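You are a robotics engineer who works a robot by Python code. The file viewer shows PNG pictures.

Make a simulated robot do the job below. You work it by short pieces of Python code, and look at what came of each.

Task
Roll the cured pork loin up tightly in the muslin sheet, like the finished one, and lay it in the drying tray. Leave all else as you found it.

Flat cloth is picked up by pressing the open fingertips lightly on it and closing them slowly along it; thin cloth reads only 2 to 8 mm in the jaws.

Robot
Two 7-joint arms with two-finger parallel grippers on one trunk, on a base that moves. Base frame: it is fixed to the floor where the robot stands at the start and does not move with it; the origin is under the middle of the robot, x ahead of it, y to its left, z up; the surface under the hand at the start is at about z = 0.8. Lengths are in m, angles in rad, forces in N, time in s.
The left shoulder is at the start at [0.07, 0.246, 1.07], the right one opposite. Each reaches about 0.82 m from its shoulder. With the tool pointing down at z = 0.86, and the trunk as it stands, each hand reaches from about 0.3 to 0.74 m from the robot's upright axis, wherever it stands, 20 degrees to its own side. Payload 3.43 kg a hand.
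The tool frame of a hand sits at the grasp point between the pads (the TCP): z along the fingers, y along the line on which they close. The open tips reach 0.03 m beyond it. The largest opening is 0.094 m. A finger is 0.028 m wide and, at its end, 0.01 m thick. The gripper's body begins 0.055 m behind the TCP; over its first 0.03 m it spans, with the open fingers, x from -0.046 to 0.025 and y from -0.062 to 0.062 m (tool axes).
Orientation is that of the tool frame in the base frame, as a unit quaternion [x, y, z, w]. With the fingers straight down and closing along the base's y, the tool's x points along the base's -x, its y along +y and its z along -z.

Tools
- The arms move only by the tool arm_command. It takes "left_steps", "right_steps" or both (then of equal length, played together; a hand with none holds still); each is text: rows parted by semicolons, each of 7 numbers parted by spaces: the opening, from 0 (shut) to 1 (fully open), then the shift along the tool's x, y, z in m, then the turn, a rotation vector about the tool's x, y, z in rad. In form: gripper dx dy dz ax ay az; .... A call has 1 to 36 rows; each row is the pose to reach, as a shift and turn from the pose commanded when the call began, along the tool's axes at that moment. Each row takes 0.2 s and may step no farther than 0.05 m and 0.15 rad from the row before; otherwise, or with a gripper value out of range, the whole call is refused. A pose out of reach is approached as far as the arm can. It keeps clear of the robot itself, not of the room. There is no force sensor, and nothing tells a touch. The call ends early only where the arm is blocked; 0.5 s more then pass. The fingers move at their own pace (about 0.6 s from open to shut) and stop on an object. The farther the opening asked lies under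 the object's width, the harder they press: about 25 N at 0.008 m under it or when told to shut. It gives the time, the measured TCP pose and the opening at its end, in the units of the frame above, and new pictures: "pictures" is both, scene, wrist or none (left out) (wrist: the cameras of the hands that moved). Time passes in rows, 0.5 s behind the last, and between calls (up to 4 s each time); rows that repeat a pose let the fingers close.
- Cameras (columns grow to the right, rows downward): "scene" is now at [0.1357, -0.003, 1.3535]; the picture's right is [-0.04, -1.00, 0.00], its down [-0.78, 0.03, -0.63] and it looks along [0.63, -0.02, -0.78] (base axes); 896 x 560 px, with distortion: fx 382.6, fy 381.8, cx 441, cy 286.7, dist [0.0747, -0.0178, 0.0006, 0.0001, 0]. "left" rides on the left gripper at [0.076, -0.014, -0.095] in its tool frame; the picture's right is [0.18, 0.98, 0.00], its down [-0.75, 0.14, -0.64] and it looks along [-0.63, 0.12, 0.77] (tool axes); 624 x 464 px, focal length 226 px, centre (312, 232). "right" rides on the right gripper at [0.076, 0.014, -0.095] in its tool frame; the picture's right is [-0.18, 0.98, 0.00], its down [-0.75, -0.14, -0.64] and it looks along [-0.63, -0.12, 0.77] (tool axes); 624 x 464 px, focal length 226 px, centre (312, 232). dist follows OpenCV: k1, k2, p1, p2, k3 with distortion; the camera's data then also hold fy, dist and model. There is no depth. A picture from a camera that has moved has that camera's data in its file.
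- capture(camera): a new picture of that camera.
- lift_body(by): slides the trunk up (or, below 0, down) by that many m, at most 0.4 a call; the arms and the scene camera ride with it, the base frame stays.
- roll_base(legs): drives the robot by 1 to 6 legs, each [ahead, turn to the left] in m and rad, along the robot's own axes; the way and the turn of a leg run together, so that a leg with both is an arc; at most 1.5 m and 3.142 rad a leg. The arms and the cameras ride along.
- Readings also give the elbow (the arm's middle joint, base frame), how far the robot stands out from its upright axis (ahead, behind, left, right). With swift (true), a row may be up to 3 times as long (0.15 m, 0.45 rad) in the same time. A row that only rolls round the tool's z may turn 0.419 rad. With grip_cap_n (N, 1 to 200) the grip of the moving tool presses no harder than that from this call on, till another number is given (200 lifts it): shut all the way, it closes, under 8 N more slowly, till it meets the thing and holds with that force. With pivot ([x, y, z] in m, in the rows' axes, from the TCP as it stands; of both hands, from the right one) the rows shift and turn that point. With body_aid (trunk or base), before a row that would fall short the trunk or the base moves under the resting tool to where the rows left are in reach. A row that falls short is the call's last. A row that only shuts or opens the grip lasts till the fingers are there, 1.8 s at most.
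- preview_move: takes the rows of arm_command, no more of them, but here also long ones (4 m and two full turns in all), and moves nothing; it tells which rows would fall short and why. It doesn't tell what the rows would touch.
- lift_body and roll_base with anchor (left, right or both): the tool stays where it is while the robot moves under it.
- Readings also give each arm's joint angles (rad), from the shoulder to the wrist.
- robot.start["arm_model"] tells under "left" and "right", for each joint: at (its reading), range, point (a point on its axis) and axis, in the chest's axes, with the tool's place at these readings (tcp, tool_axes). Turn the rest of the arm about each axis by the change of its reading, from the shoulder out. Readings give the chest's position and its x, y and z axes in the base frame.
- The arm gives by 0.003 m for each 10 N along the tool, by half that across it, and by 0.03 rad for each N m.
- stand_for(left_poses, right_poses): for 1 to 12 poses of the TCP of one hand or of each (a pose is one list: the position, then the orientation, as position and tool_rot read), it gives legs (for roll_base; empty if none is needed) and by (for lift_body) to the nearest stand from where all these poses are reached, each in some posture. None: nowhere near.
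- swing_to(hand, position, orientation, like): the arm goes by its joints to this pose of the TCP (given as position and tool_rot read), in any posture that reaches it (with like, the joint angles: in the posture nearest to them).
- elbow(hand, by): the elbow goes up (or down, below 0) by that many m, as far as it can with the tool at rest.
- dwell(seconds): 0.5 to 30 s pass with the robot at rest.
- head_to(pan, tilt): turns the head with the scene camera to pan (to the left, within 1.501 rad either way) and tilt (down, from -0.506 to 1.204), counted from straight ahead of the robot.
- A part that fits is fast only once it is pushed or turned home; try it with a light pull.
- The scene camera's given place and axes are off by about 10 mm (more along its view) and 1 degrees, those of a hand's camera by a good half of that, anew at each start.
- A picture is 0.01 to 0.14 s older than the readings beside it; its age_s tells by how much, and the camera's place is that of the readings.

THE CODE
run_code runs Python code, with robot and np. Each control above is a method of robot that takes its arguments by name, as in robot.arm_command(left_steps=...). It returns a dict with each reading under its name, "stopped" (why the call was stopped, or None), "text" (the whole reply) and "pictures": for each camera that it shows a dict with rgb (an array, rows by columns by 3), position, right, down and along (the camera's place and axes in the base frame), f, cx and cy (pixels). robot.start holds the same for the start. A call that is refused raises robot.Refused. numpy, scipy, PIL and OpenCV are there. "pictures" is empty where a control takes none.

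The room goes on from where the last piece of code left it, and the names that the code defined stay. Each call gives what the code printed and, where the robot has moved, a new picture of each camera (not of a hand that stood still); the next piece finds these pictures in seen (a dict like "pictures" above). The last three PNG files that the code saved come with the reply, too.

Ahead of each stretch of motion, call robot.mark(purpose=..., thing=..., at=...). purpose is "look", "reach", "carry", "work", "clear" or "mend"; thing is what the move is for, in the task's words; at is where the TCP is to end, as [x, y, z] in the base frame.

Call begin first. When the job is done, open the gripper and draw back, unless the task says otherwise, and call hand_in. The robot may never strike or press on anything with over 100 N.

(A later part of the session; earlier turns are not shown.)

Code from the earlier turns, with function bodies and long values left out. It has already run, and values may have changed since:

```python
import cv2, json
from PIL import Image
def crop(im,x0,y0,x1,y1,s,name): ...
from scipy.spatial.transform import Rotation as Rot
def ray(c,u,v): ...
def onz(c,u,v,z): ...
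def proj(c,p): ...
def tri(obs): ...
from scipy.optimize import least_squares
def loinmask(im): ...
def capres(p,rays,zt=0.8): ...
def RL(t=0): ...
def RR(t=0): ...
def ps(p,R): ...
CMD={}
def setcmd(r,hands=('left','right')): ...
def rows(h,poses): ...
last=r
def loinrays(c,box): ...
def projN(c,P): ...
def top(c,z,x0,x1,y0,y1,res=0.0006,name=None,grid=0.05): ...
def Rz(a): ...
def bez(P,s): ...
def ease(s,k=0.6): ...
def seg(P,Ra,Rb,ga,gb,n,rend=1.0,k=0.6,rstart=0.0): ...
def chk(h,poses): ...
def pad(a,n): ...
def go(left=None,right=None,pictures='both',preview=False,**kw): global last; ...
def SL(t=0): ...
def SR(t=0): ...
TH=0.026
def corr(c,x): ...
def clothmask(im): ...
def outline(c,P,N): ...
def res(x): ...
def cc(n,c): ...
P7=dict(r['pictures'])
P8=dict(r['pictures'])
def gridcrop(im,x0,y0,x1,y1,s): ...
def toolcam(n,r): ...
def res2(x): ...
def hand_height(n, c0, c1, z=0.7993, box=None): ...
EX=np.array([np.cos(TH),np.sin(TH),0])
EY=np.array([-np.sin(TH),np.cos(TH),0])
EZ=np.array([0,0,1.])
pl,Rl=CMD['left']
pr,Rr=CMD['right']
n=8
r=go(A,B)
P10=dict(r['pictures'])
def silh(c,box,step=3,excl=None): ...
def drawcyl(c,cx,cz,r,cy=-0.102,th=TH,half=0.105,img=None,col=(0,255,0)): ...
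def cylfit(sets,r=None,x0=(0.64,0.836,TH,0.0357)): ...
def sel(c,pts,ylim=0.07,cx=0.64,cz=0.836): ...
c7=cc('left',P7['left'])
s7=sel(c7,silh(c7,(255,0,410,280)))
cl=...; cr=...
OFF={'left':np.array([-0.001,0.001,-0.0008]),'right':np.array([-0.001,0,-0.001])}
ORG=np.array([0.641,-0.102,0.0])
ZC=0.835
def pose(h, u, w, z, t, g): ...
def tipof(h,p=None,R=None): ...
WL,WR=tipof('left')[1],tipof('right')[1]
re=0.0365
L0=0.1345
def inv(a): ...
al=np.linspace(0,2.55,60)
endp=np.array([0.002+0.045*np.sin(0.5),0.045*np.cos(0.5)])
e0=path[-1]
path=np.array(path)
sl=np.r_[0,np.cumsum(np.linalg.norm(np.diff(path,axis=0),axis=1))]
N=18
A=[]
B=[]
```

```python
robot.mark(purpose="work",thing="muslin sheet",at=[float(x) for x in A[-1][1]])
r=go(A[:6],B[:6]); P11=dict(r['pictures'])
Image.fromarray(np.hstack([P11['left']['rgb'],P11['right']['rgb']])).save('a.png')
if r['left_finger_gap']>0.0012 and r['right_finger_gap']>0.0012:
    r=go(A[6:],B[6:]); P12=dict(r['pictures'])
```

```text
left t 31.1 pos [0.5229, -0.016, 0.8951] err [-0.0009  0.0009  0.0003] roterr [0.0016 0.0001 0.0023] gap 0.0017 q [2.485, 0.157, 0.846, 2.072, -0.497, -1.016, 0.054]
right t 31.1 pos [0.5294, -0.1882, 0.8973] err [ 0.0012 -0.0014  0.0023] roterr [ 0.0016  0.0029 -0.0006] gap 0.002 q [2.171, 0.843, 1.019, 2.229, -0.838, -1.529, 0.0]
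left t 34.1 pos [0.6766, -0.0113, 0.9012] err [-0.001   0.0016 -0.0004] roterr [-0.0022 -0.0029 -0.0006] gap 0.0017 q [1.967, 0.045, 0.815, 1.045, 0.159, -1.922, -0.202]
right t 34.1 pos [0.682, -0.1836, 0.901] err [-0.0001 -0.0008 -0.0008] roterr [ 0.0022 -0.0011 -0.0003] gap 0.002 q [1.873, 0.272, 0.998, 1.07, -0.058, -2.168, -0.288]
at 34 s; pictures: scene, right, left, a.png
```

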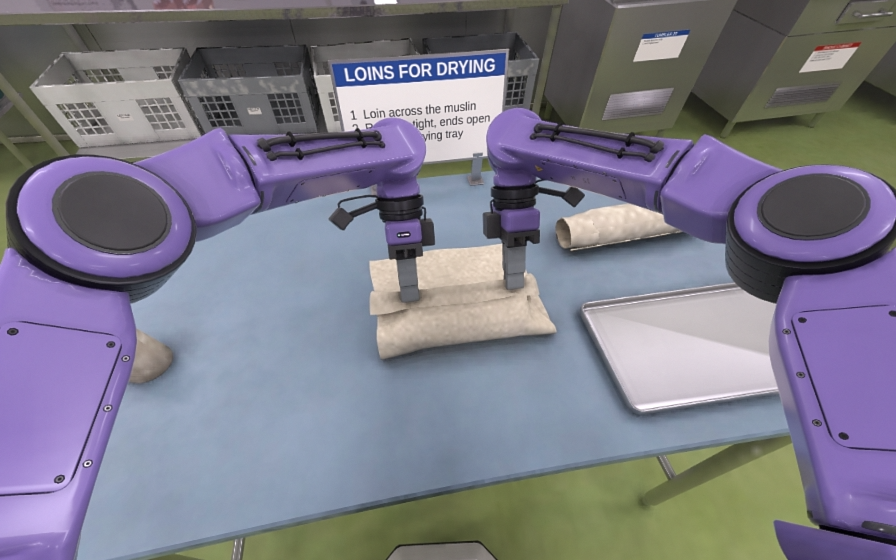

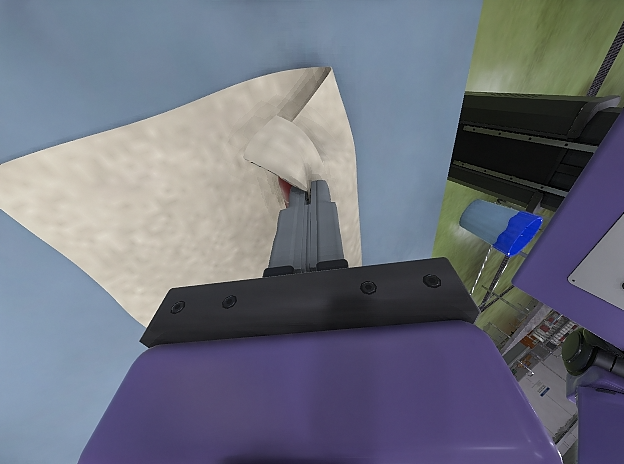

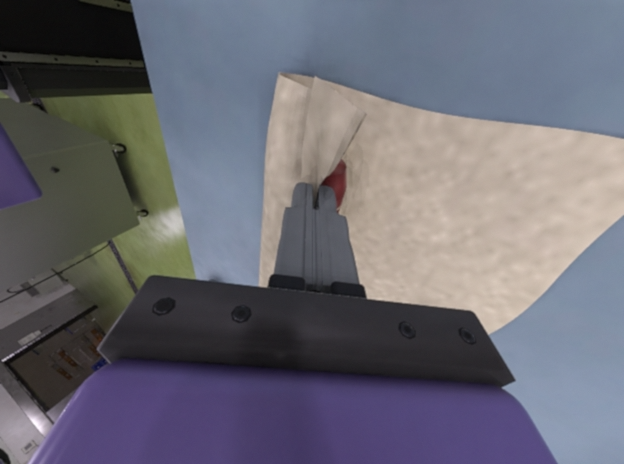

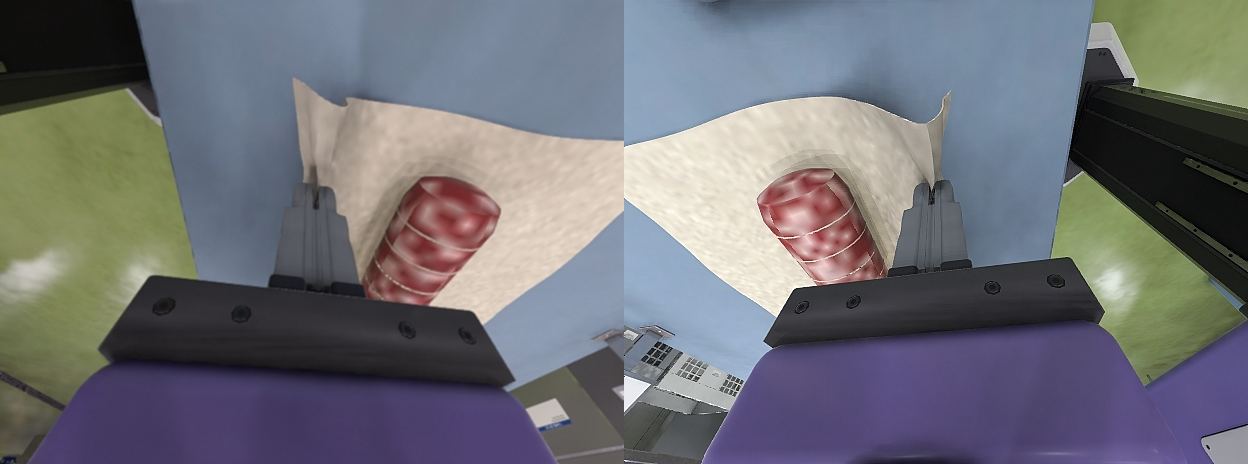

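```python
crop(P12['scene']['rgb'],355,235,570,370,6,'a.png')
Image.fromarray(np.hstack([gridcrop(P12['left']['rgb'],245,60,395,240,4),gridcrop(P12['right']['rgb'],225,55,375,235,4)])).save('b.png')
Sc=cc('scene',P12['scene'])
Image.fromarray(np.hstack([top(Sc,0.80,0.55,0.88,-0.3,0.1,0.0006),top(Sc,0.87,0.55,0.88,-0.3,0.1,0.0006)])).save('c.png')
cl=cc('left',P11['left']); cr=cc('right',P11['right'])
sl_=sel(cl,silh(cl,(370,165,510,296))); sr_=sel(cr,silh(cr,(125,160,262,272))); print(cylfit(sl_+sr_,0.035),len(sl_),len(sr_))
```

```text
(array([0.6369, 0.8351, 0.0183, 0.0357]), np.float64(0.0021534664098891835)) 43 40
at 34 s; pictures: a.png, b.png, c.png
```

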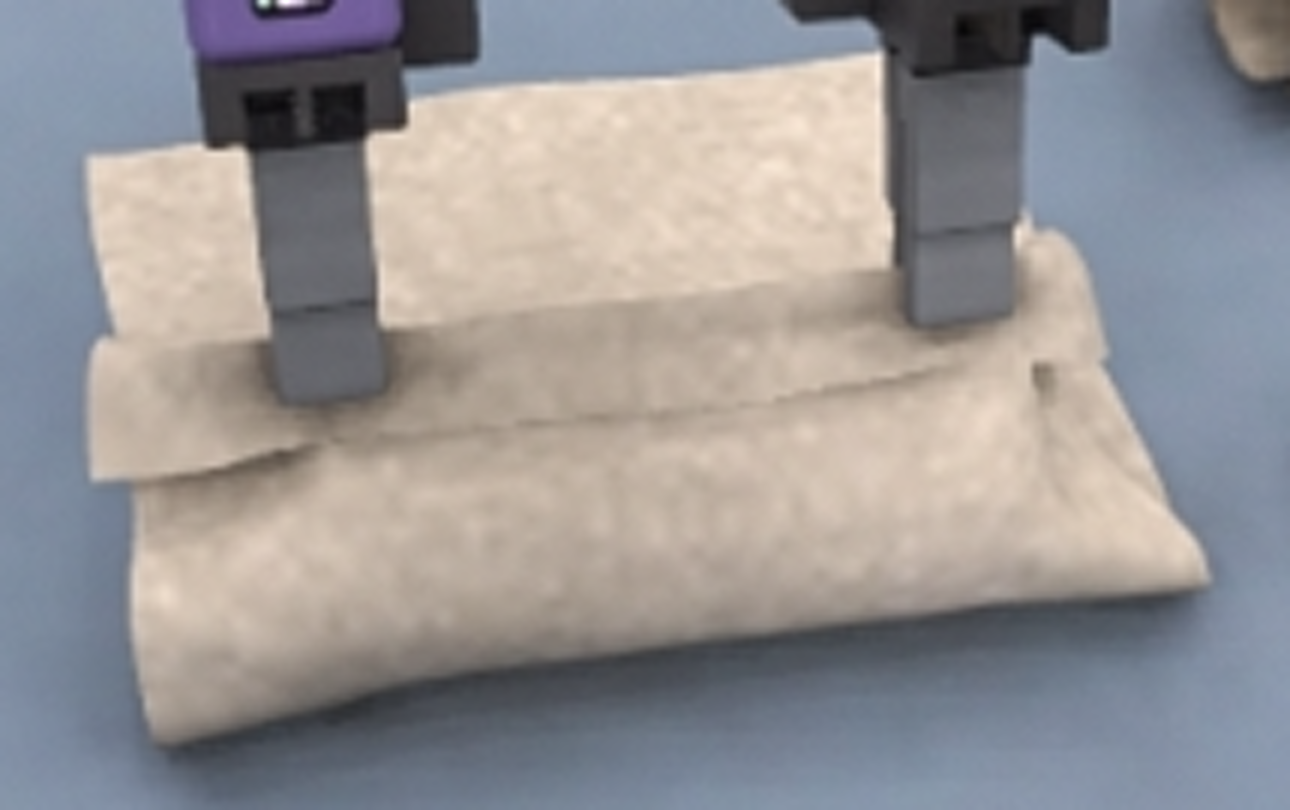

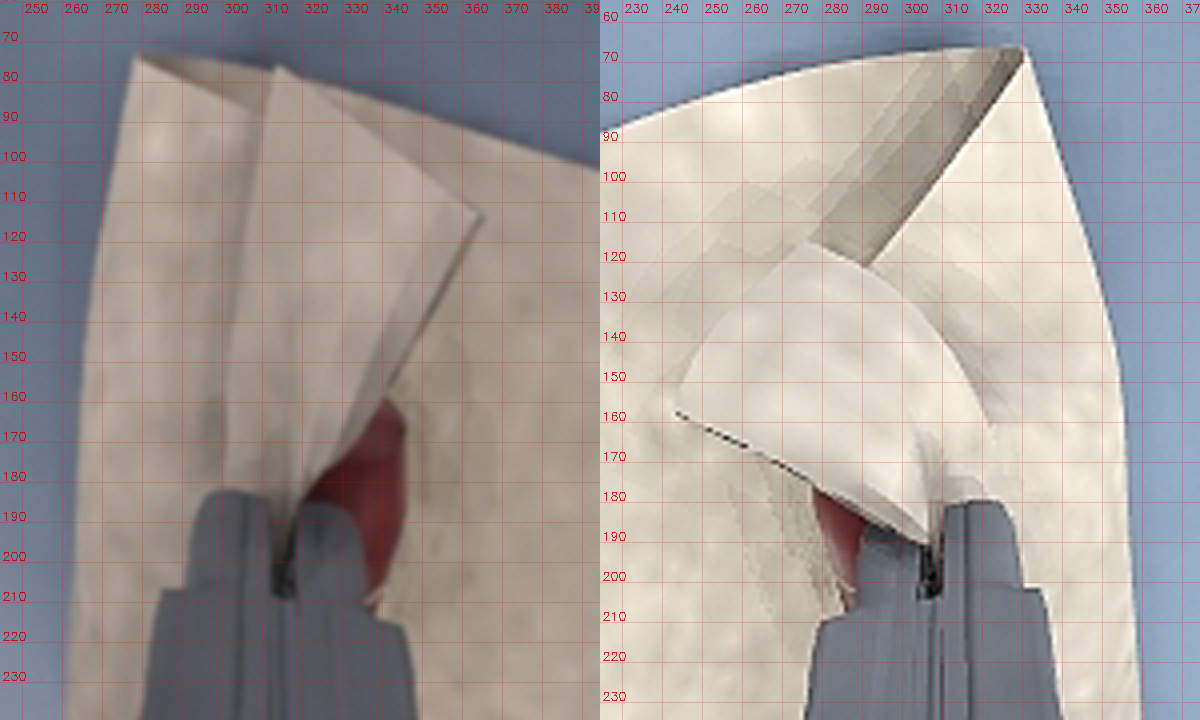

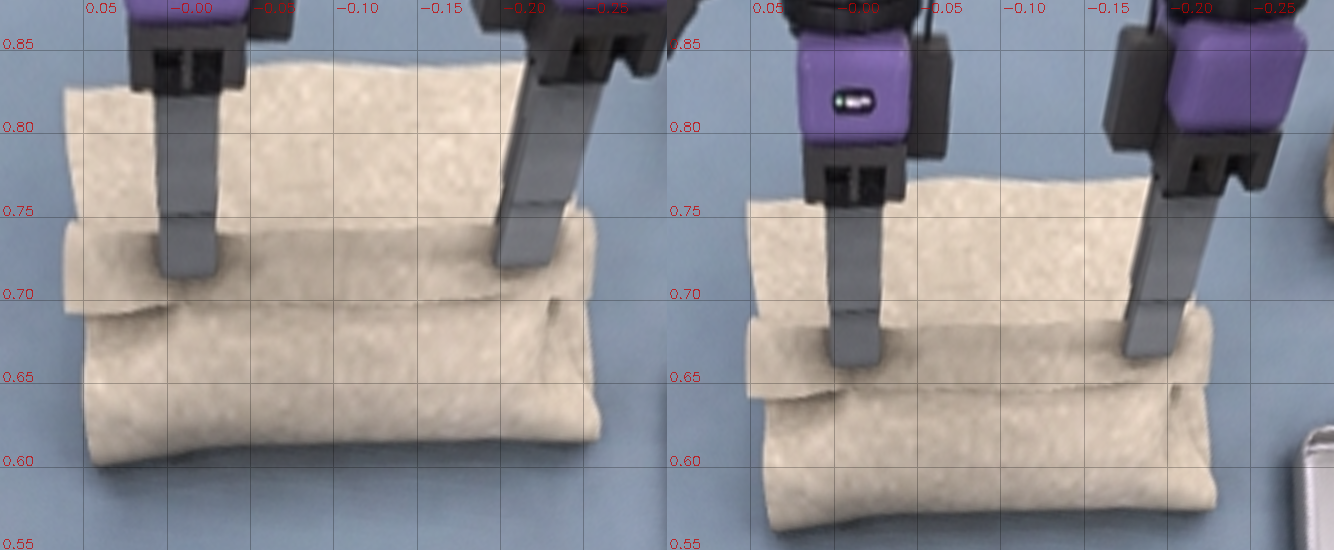

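```python
def posef(h,u,w,z,t,g,which=-1):
    # inner tip edge of the near (which=-1) or far (+1) finger at (u,z)
    d=-which*g*0.047; return pose(h,u+d*np.cos(t),w,z+d*np.sin(t),t,g)
u0,z0=0.0236,ZC+0.0395
A=[];B=[]
for g in (0.1,0.2,0.3,0.36):
    A.append(posef('left',u0,WL,z0,-0.5,g)); B.append(posef('right',u0,WR,z0,-0.5,g))
robot.mark(purpose="work",thing="muslin sheet",at=[float(x) for x in A[-1][1]])
r=go(A,B); P13=dict(r['pictures'])
def show(P):
    crop(P['scene']['rgb'],350,215,580,375,5.5,'a.png')
    Image.fromarray(np.hstack([gridcrop(P['left']['rgb'],215,50,425,280,3),gridcrop(P['right']['rgb'],200,50,410,280,3)])).save('b.png')
show(P13)
```

```text
left t 35.4 pos [0.6911, -0.0117, 0.8929] err [-0.0014  0.0008 -0.0006] roterr [-0.0013  0.0016 -0.0023] gap 0.034 q [1.911, 0.007, 0.806, 0.929, 0.183, -1.981, -0.209]
right t 35.4 pos [0.697, -0.1828, 0.893] err [ 0.0001 -0.0004 -0.0007] roterr [ 0.0029  0.0003 -0.0034] gap 0.0339 q [1.827, 0.211, 0.991, 0.939, -0.033, -2.21, -0.316]
at 36 s; pictures: scene, right, left, a.png, b.png
```

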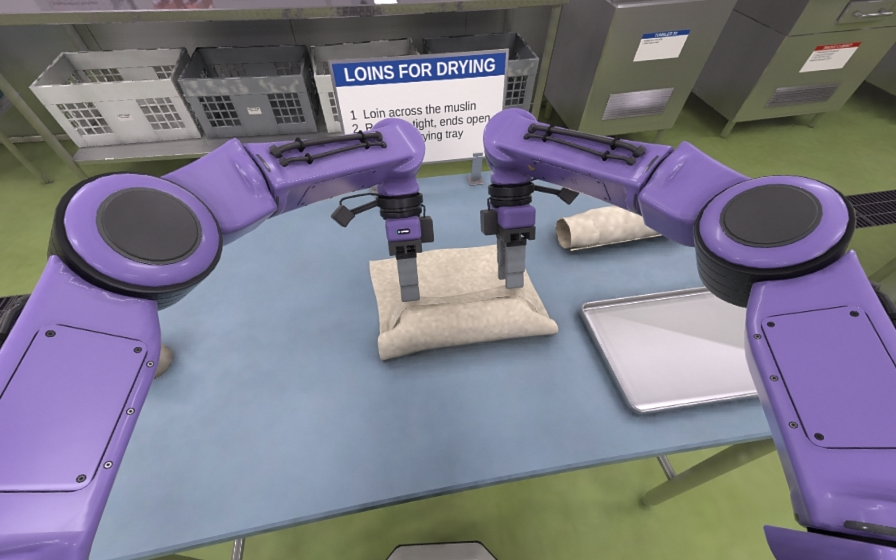

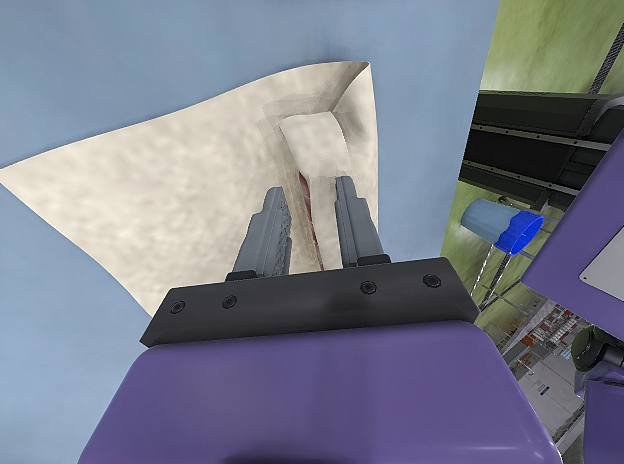

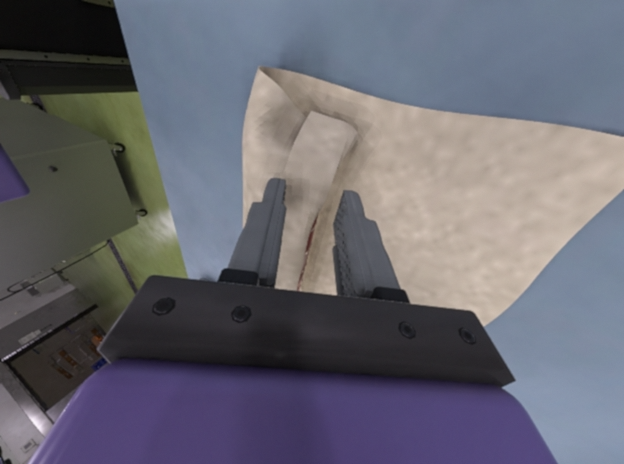

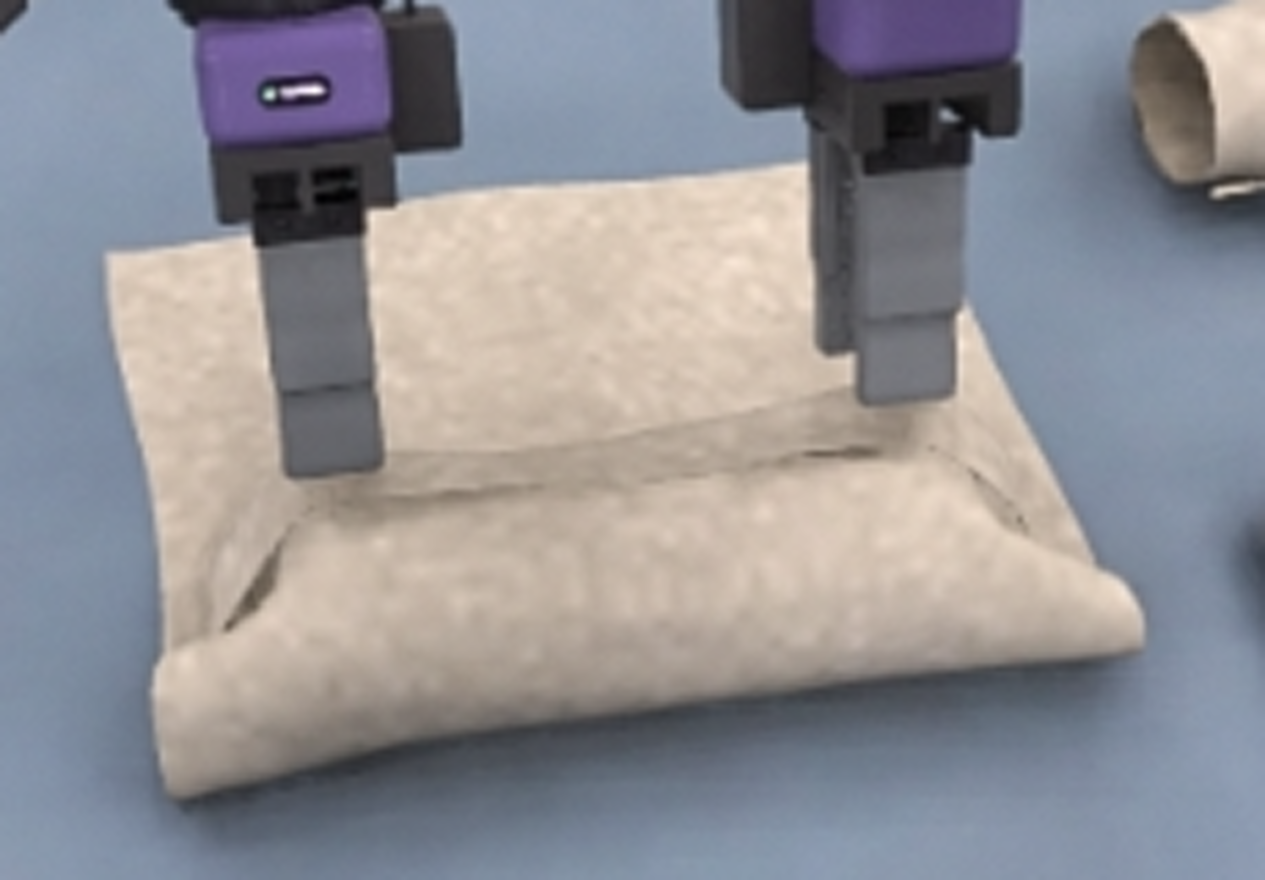

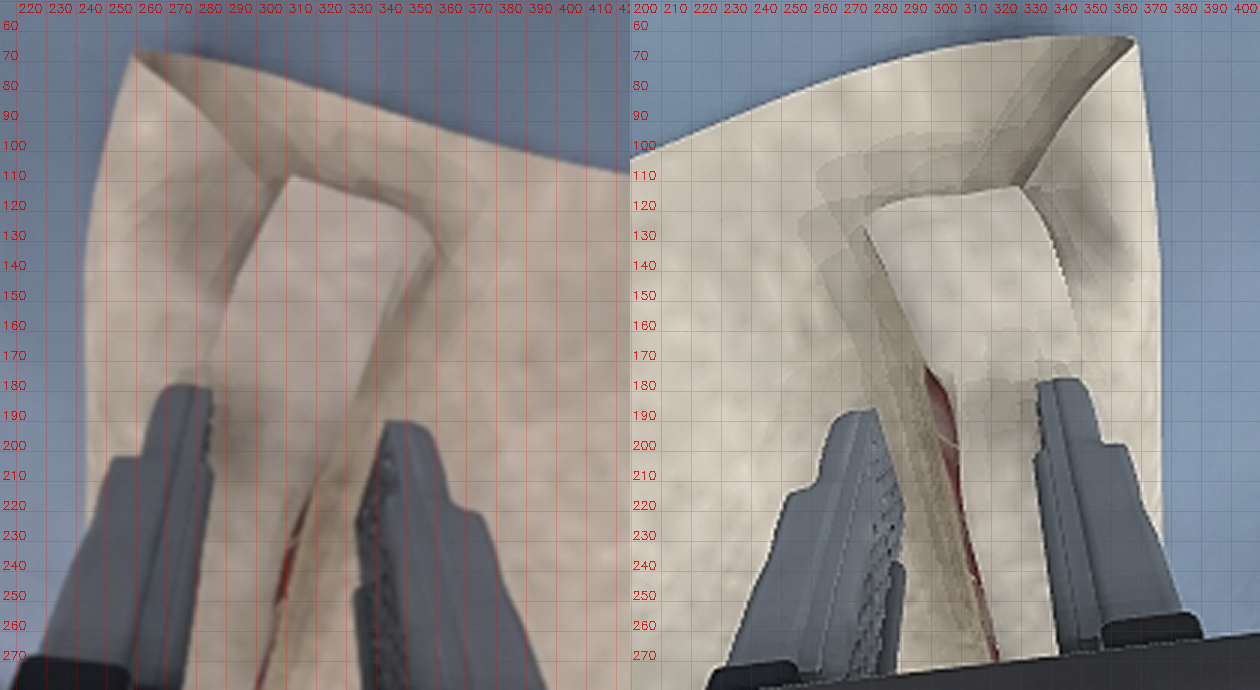

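```python
def tang(c,u,v,r,side,zc=ZC):
    # centre u of a cylinder along EY (height zc) that this ray grazes; side=+1: ray passes on the far side
    o,d=ray(c,u,v); o=o-ORG; o2=np.array([o@EX,o[2]]); d2=np.array([d@EX,d[2]]); s=np.linalg.norm(d2); d2/=s
    n=np.array([-d2[1],d2[0]]); n=n if n[0]>0 else -n
    uc=(o2@n-side*r-zc*n[1])/n[0]; t=(np.array([uc,zc])-o2)@d2/s
    return round(uc,4),round(o@EY+t*(d@EY),3)
def oncyl(c,u,v,uc,r,zc=ZC):
    o,d=ray(c,u,v); o=o-ORG; o2=np.array([o@EX-uc,o[2]-zc]); d2=np.array([d@EX,d[2]])
    a=d2@d2;b=o2@d2;D=b*b-a*(o2@o2-r*r)
    if D<0: return None
    t=(-b-np.sqrt(D))/a; q=o2+t*d2; return round(np.degrees(np.arctan2(q[0],q[1]))),round(o@EY+t*(d@EY),3)
cl=cc('left',P13['left']); cr=cc('right',P13['right']); Sc=cc('scene',P13['scene'])
print('R',[tang(cr,u,v,0.035,1) for u,v in((299,180),(305,200),(312,232),(321,270))])
print('L',[tang(cl,u,v,0.035,1) for u,v in((316,220),(308,240),(304,250),(292,278))])
print('P12',tang(cc('left',P12['left']),345,180,0.035,1),tang(cc('right',P12['right']),280,190,0.035,1),tang(cc('left',P12['left']),343,195,0.035,1))
sp=lambda x,y:(350+(x+0.5)/5.5-0.5,215+(y+0.5)/5.5-0.5)
print('near sil',[tang(Sc,*sp(x,y),0.0375,-1) for x,y in((400,742),(650,712),(900,680))])
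print('far sil',[tang(Sc,*sp(x,y),0.041,1) for x,y in((450,453),(650,432),(820,392))])
for uc in (0,0.005):
  print('hem edge',[oncyl(Sc,*sp(x,y),uc,0.04) for x,y in((330,505),(450,493),(650,480),(850,452))])
  print('L edge/apex',[oncyl(cl,u,v,uc,0.04) for u,v in((284,170),(290,150),(317,212),(305,235))],'R',[oncyl(cr,u,v,uc,0.04) for u,v in((350,160),(305,180),(310,210),(315,240))])
print([tipof(h,last[h+'_position'],Rot.from_quat(last[h+'_tool_rot'])) for h in('left','right')])
```

```text
R [(np.float64(-0.0042), np.float64(-0.079)), (np.float64(-0.0054), np.float64(-0.058)), (np.float64(-0.0047), np.float64(-0.02)), (np.float64(-0.0046), np.float64(0.039))]
L [(np.float64(-0.0039), np.float64(0.046)), (np.float64(-0.0071), np.float64(0.018)), (np.float64(-0.0089), np.float64(0.003)), (np.float64(-0.016), np.float64(-0.05))]
P12 (np.float64(-0.0047), np.float64(0.09)) (np.float64(-0.0025), np.float64(-0.074)) (np.float64(-0.0026), np.float64(0.077))
near sil [(np.float64(-0.0058), np.float64(0.078)), (np.float64(-0.0068), np.float64(0.003)), (np.float64(-0.007), np.float64(-0.074))]
far sil [(np.float64(0.0008), np.float64(0.052)), (np.float64(-0.0003), np.float64(-0.009)), (np.float64(0.0075), np.float64(-0.064))]
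hem edge [(13, np.float64(0.091)), (11, np.float64(0.056)), (5, np.float64(-0.002)), (7, np.float64(-0.063))]
L edge/apex [(27, np.float64(0.105)), (30, np.float64(0.118)), (70, np.float64(0.072)), (60, np.float64(0.052))] R [(14, np.float64(-0.104)), (62, np.float64(-0.093)), (64, np.float64(-0.067)), (68, np.float64(-0.033))]
hem edge [(5, np.float64(0.091)), (3, np.float64(0.056)), (-3, np.float64(-0.002)), (-1, np.float64(-0.063))]
L edge/apex [(21, np.float64(0.106)), (24, np.float64(0.119)), (60, np.float64(0.076)), (52, np.float64(0.056))] R [(7, np.float64(-0.105)), (53, np.float64(-0.096)), (56, np.float64(-0.07)), (58, np.float64(-0.039))]
[array([0.038 , 0.089 , 0.8666]), array([ 0.0395, -0.0821,  0.8667])]
at 36 s; pictures: none, as the robot has not moved
```

```python
UC=-0.004; ZC=0.8365
def straddle(h,w,uc,a1,r1,a2,r2,zc=None):
    zc=ZC if zc is None else zc
    p1=np.array([uc+r1*np.sin(a1),zc+r1*np.cos(a1)]); p2=np.array([uc+r2*np.sin(a2),zc+r2*np.cos(a2)]); d=p2-p1; m=(p1+p2)/2
    return pose(h,m[0],w,m[1],np.arctan2(d[1],d[0]),np.linalg.norm(d)/0.094)
D=np.radians
W={'left':0.066,'right':-0.066}; W0={'left':WL,'right':WR}
T={}
for h in W:
    e=straddle(h,W[h],UC,D(-14),0.0375-0.002,D(23),0.0395-0.002); g1=e[0]; ue,_,ze=tipof(h,e[1]+OFF[h],e[2]); print(g1,ue,ze)
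    key=[(0.036,0.877,-0.38,0.36,0.15),(0.028,0.886,-0.24,0.36,0.4),(0.016,0.889,-0.1,0.36,0.7),(0.005,0.886,0,g1,0.92),(ue,0.880,0.03,g1,1),(ue,0.875,0.04,g1,1)]
    T[h]=[pose(h,u,W0[h]+(W[h]-W0[h])*s,z,t,g) for u,z,t,g,s in key]+[e]
go(T['left'],T['right'],preview=True)
robot.mark(purpose="work",thing="muslin sheet",at=[float(x) for x in T['left'][-1][1]])
r=go(T['left'],T['right']); P14=dict(r['pictures']); show(P14)
```

```text
0.24724213432465353 -0.0009679049877201619 0.8709822151436322
0.24724213432465353 -0.0009679049877202371 0.8709822151436322
[(7, np.float64(0.018), 0.14), (7, np.float64(0.0172), 0.14)]
every row is in reach
left t 37.5 pos [0.6384, -0.0369, 0.9038] err [-0.0008  0.0001  0.002 ] roterr [-0.0014 -0.0011  0.0023] gap 0.0232 q [2.309, 0.073, 0.791, 1.63, -0.398, -1.19, -0.14]
right t 37.5 pos [0.6433, -0.17, 0.9032] err [ 0.0006 -0.002   0.0012] roterr [0.0027 0.0032 0.0023] gap 0.023 q [2.077, 0.579, 1.033, 1.775, -0.752, -1.504, -0.222]
at 38 s; pictures: scene, right, left, a.png, b.png
```

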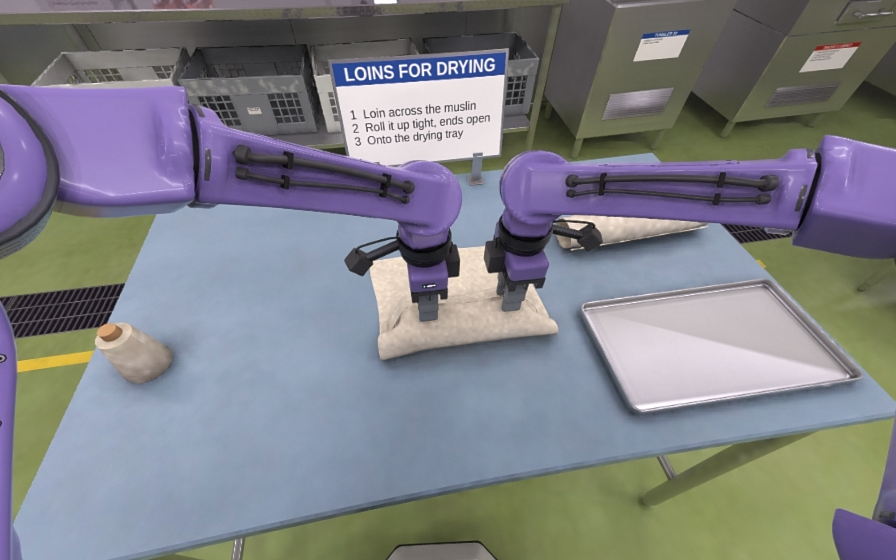

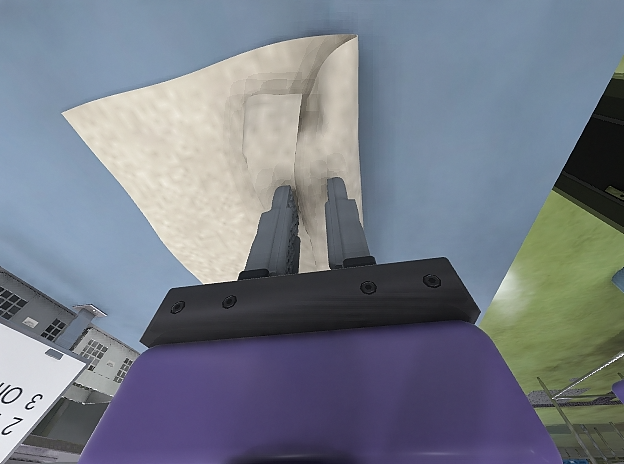

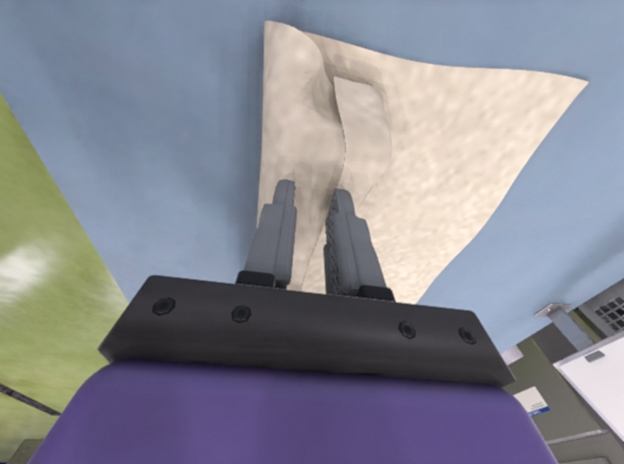

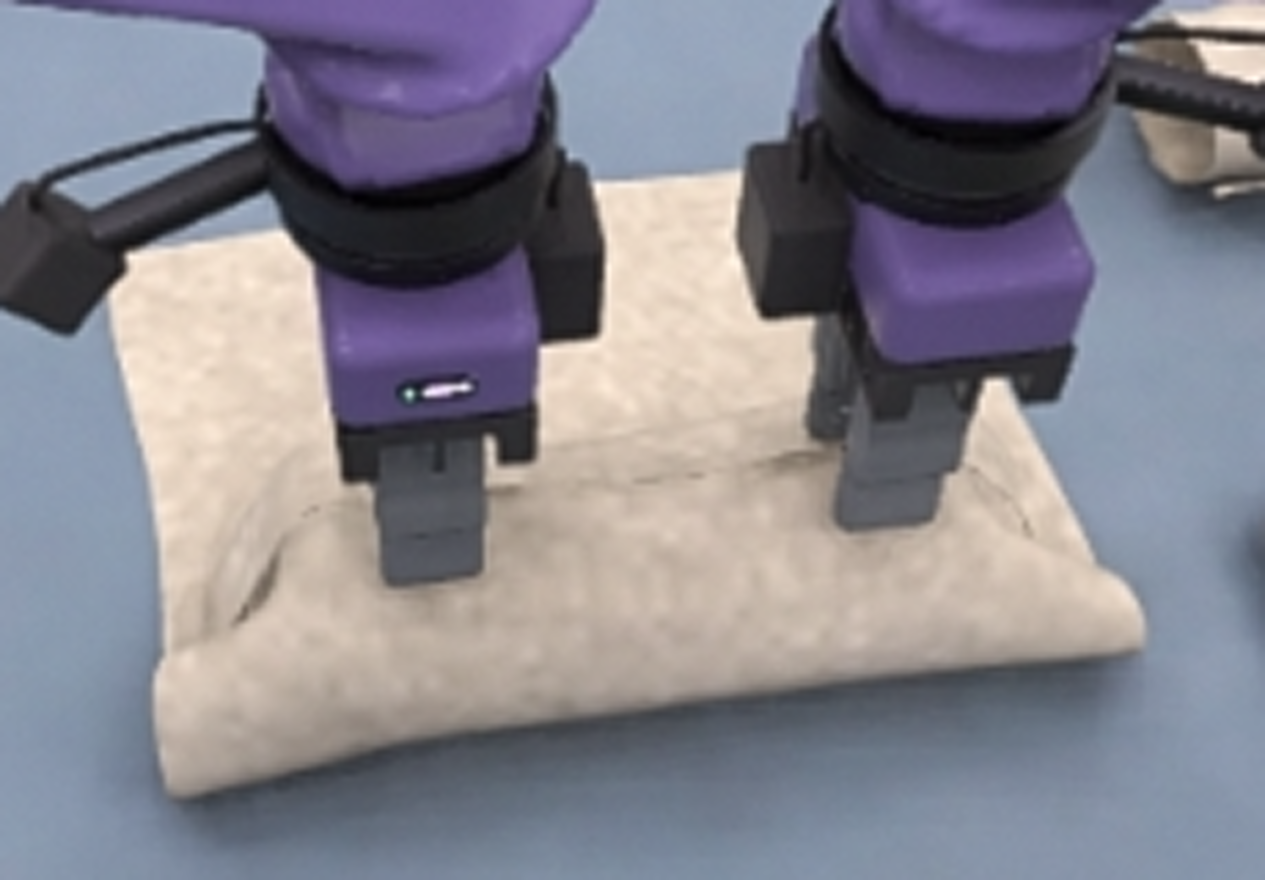

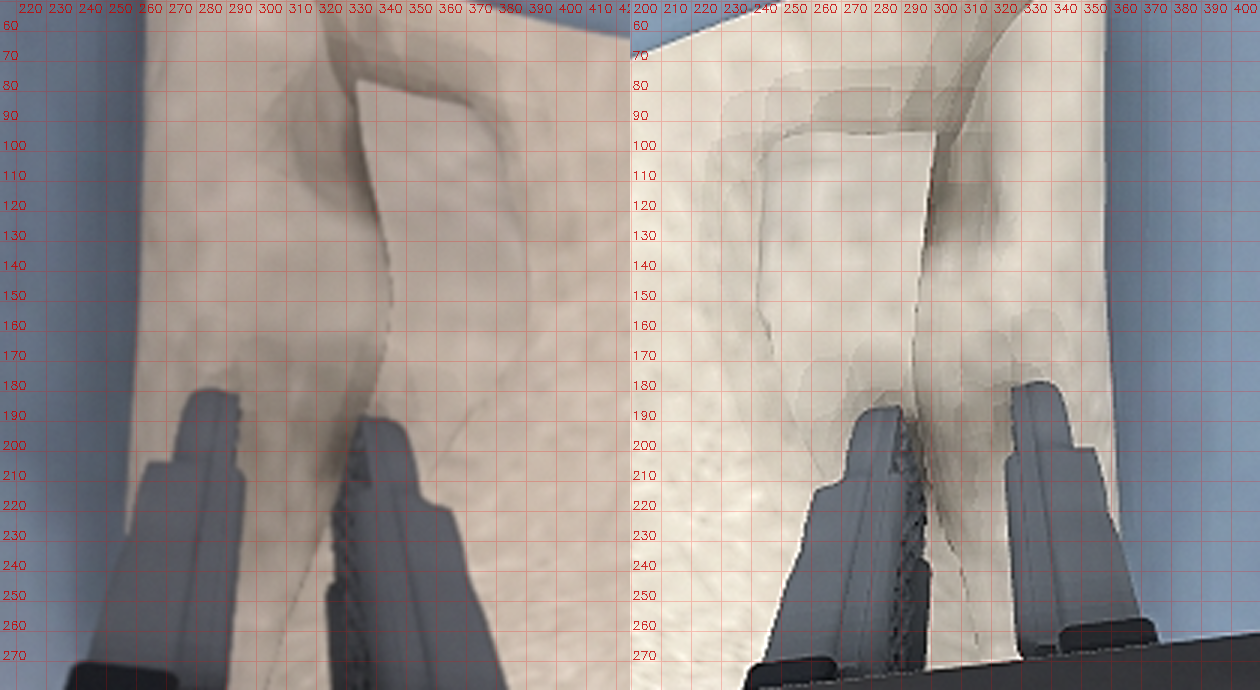

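```python
gaps=np.linspace(0.0232,0.0595,11)[1:]
T={h:[] for h in W}
for i,gp in enumerate(gaps):
    s=(i+1)/len(gaps); r1=0.0355+0.0005*s; r2=0.0375+0.0004*s
    da=np.arccos((r1*r1+r2*r2-gp*gp)/(2*r1*r2))
    for h in W: T[h].append(straddle(h,W[h],UC,D(-14),r1,D(-14)+da,r2))
print(np.degrees(da)-14)
go(T['left'],T['right'],preview=True)
robot.mark(purpose="work",thing="muslin sheet",at=[float(x) for x in T['left'][-1][1]])
r=go(T['left'],T['right']); P15=dict(r['pictures']); show(P15)
```

```text
93.22004374575941
[(10, np.float64(0.0048), 0.081), (10, np.float64(0.0048), 0.081)]
every row is in reach
left t 40.2 pos [0.6682, -0.0353, 0.8781] err [-0.0013  0.001   0.0009] roterr [-0.006   0.0006 -0.0044] gap 0.0602 q [1.799, -0.072, 0.829, 0.789, 0.374, -2.182, -0.089]
right t 40.2 pos [0.6723, -0.1671, 0.8754] err [-0.0007  0.0001 -0.002 ] roterr [0.0017 0.0038 0.0004] gap 0.059 q [1.785, 0.129, 0.906, 0.874, 0.216, -2.374, -0.216]
at 40 s; pictures: scene, right, left, a.png, b.png
```

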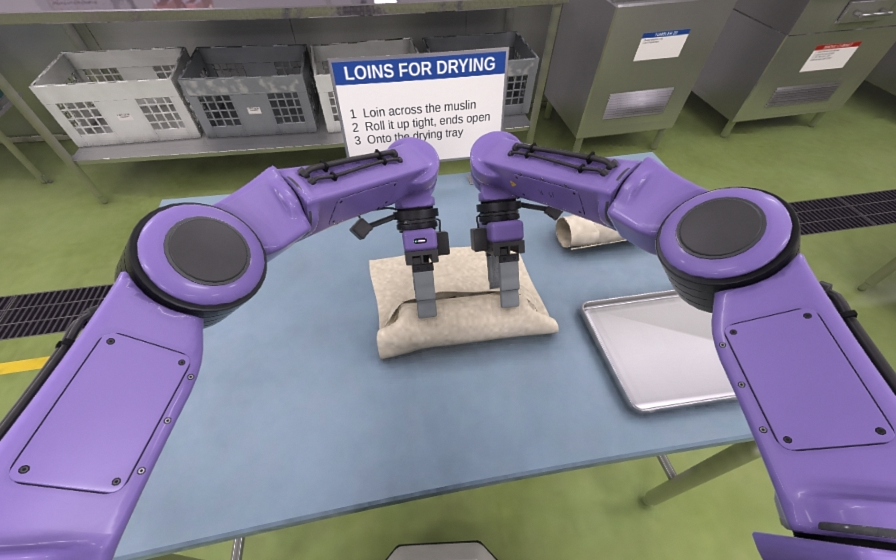

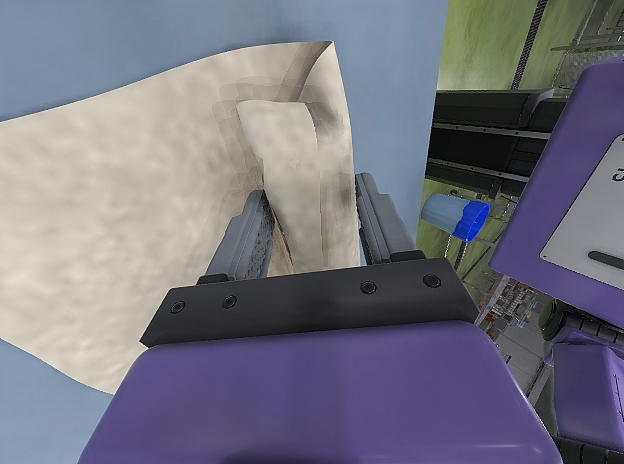

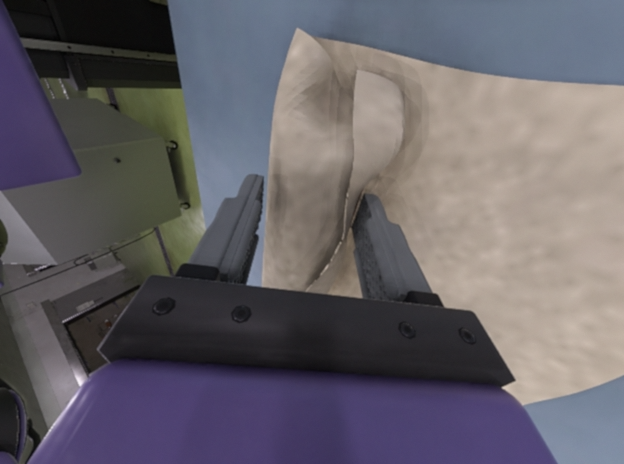

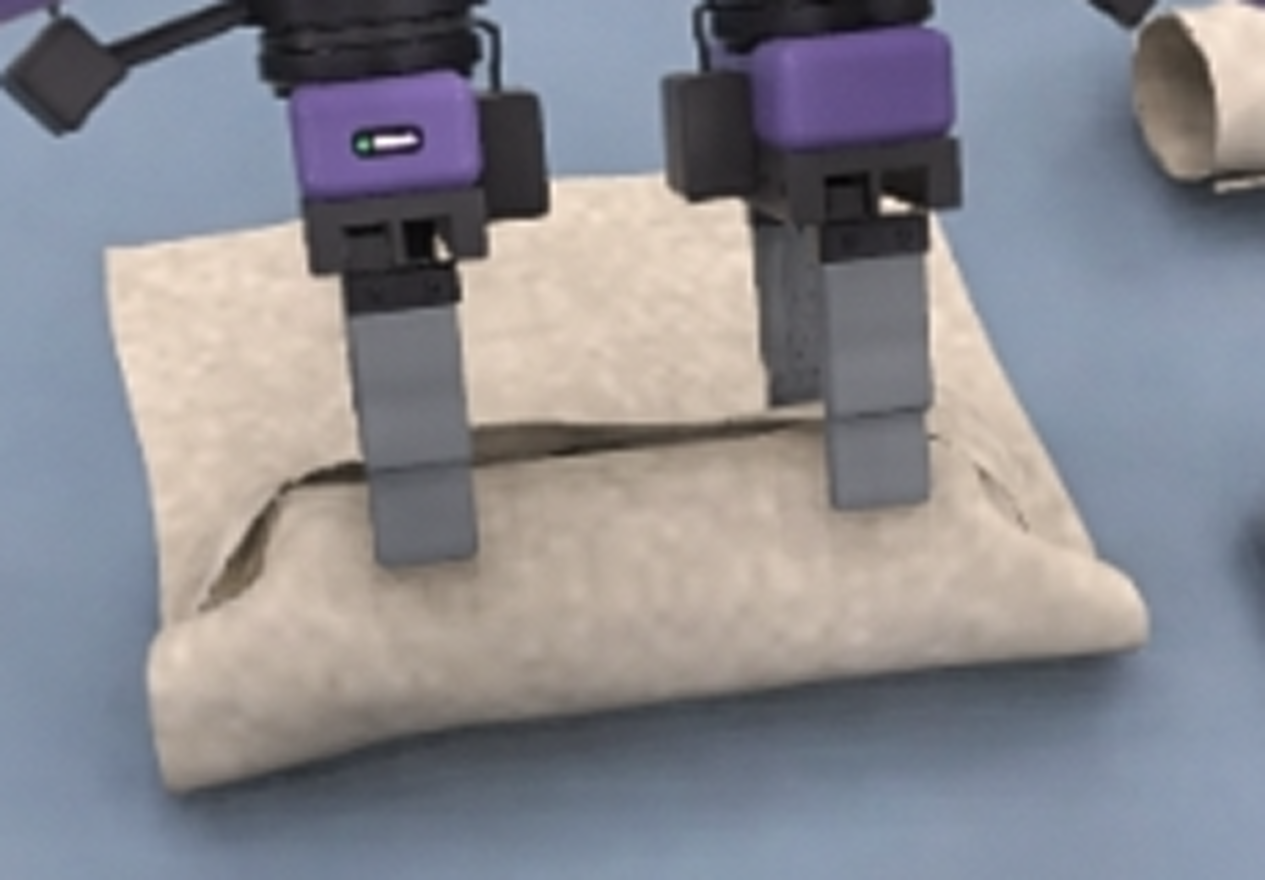

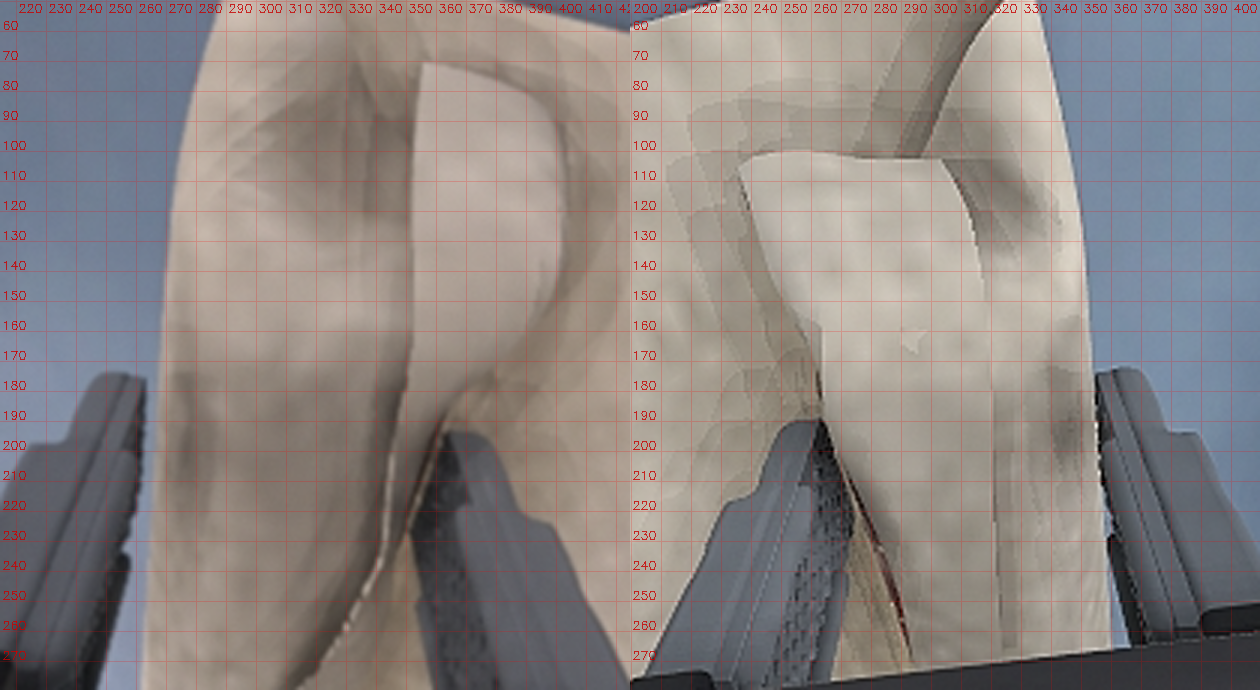

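```python
cl=cc('left',P15['left']); cr=cc('right',P15['right']); Sc=cc('scene',P15['scene'])
def enh(im,x0,y0,x1,y1,s):
    c=cv2.resize(np.ascontiguousarray(im[y0:y1,x0:x1]),None,fx=s,fy=s,interpolation=cv2.INTER_CUBIC).astype(float)
    lo,hi=np.percentile(c,[8,99.8]); return np.clip((c-lo)/(hi-lo)*255,0,255).astype(np.uint8)
Image.fromarray(np.hstack([enh(cl['rgb'],255,20,425,295,4),enh(cr['rgb'],205,20,375,295,4)])).save('a.png')
Image.fromarray(enh(Sc['rgb'],370,270,565,362,7)).save('b.png')
print('near sil scene',[tang(Sc,*sp(x,y),0.0375,-1) for x,y in((400,736),(650,706),(900,675))])
print('far sil scene',[tang(Sc,*sp(x,y),0.0375,1) for x,y in((330,482),(500,461),(650,448),(780,430))])
print('R loin',[tang(cr,u,v,0.035,1) for u,v in((280,225),(288,245),(292,265))])
for uc in(-0.004,0,0.004): print('R hem edge',[oncyl(cr,u,v,uc,0.0395) for u,v in((320,180),(321,210),(323,250))],'apex',[oncyl(cr,u,v,uc,0.038) for u,v in((263,175),(275,210),(288,245))])
def linedist(c,u,v,uc,zc=ZC):
    o,d=ray(c,u,v); o=o-ORG; o2=np.array([o@EX-uc,o[2]-zc]); d2=np.array([d@EX,d[2]]); d2/=np.linalg.norm(d2); q=o2-(o2@d2)*d2
    return round(np.linalg.norm(q),4),round(np.degrees(np.arctan2(q[0],q[1])))
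for uc in(-0.004,0,0.004): print(uc,'L near sil',[linedist(cl,u,v,uc) for u,v in((267,180),(265,210),(262,260))],'R near sil',[linedist(cr,u,v,uc) for u,v in((354,180),(356,210),(360,255))])
print([tipof(h,last[h+'_position'],Rot.from_quat(last[h+'_tool_rot'])) for h in('left','right')],[tipof(h) for h in W])
print(last['text'])
```

```text
near sil scene [(np.float64(-0.0056), np.float64(0.078)), (np.float64(-0.0066), np.float64(0.003)), (np.float64(-0.0071), np.float64(-0.074))]
far sil scene [(np.float64(-0.0026), np.float64(0.089)), (np.float64(-0.0023), np.float64(0.038)), (np.float64(-0.0042), np.float64(-0.008)), (np.float64(-0.0033), np.float64(-0.049))]
R loin [(np.float64(-0.0071), np.float64(-0.039)), (np.float64(-0.0081), np.float64(-0.016)), (np.float64(-0.0054), np.float64(0.008))]
R hem edge [(25, np.float64(-0.088)), (28, np.float64(-0.068)), (34, np.float64(-0.034))] apex [(78, np.float64(-0.093)), (78, np.float64(-0.067)), (76, np.float64(-0.035))]
R hem edge [(20, np.float64(-0.089)), (24, np.float64(-0.069)), (29, np.float64(-0.036))] apex [(69, np.float64(-0.096)), (69, np.float64(-0.071)), (68, np.float64(-0.04))]
R hem edge [(15, np.float64(-0.089)), (19, np.float64(-0.07)), (24, np.float64(-0.038))] apex [(61, np.float64(-0.098)), (61, np.float64(-0.074)), (60, np.float64(-0.044))]
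-0.004 L near sil [(np.float64(0.0306), -44), (np.float64(0.0307), -44), (np.float64(0.0308), -44)] R near sil [(np.float64(0.0314), -45), (np.float64(0.0313), -45), (np.float64(0.0319), -45)]
0 L near sil [(np.float64(0.0334), -44), (np.float64(0.0335), -44), (np.float64(0.0336), -44)] R near sil [(np.float64(0.0342), -45), (np.float64(0.0341), -45), (np.float64(0.0348), -45)]
0.004 L near sil [(np.float64(0.0362), -44), (np.float64(0.0363), -44), (np.float64(0.0364), -44)] R near sil [(np.float64(0.0371), -45), (np.float64(0.037), -45), (np.float64(0.0376), -45)]
[array([0.0102, 0.0659, 0.8546]), array([ 0.0108, -0.0659,  0.852 ])] [array([0.0106, 0.066 , 0.8529]), array([ 0.0106, -0.066 ,  0.8529])]
time: 40.2
left_position: [0.6682, -0.0353, 0.8781]
left_tool_rot: [0.661, 0.674, -0.238, -0.229]
left_finger_gap: 0.0602
left_joint angles: [1.799, -0.072, 0.829, 0.789, 0.374, -2.182, -0.089]
left_elbow: [0.5284, 0.1681, 1.1133]
right_position: [0.6723, -0.1671, 0.8754]
right_tool_rot: [0.676, -0.658, -0.232, 0.237]
right_finger_gap: 0.059
right_joint angles: [1.785, 0.129, 0.906, 0.874, 0.216, -2.374, -0.216]
right_elbow: [0.4939, -0.2983, 1.1134]
left joints allow a turn about the tool's z of: [3.665, -3.316]
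right joints allow a turn about the tool's z of: [3.665, -3.316]
trunk travel left (down, up): [-0.65, 0.19]
robot x, y, heading: [0.1617, -0.0035, -0.085]
stands out: [0.692, 0.272, 0.31, 0.341]
chest position: [0.1601, -0.0066, 1.0687]
chest axes: [[0.9966, -0.0818, -0.0001], [0.0818, 0.9966, 0.0002], [0.0, -0.0002, 1.0]]
head pan, tilt: [-0.035, 0.89]
at 40 s; pictures: a.png, b.png
```

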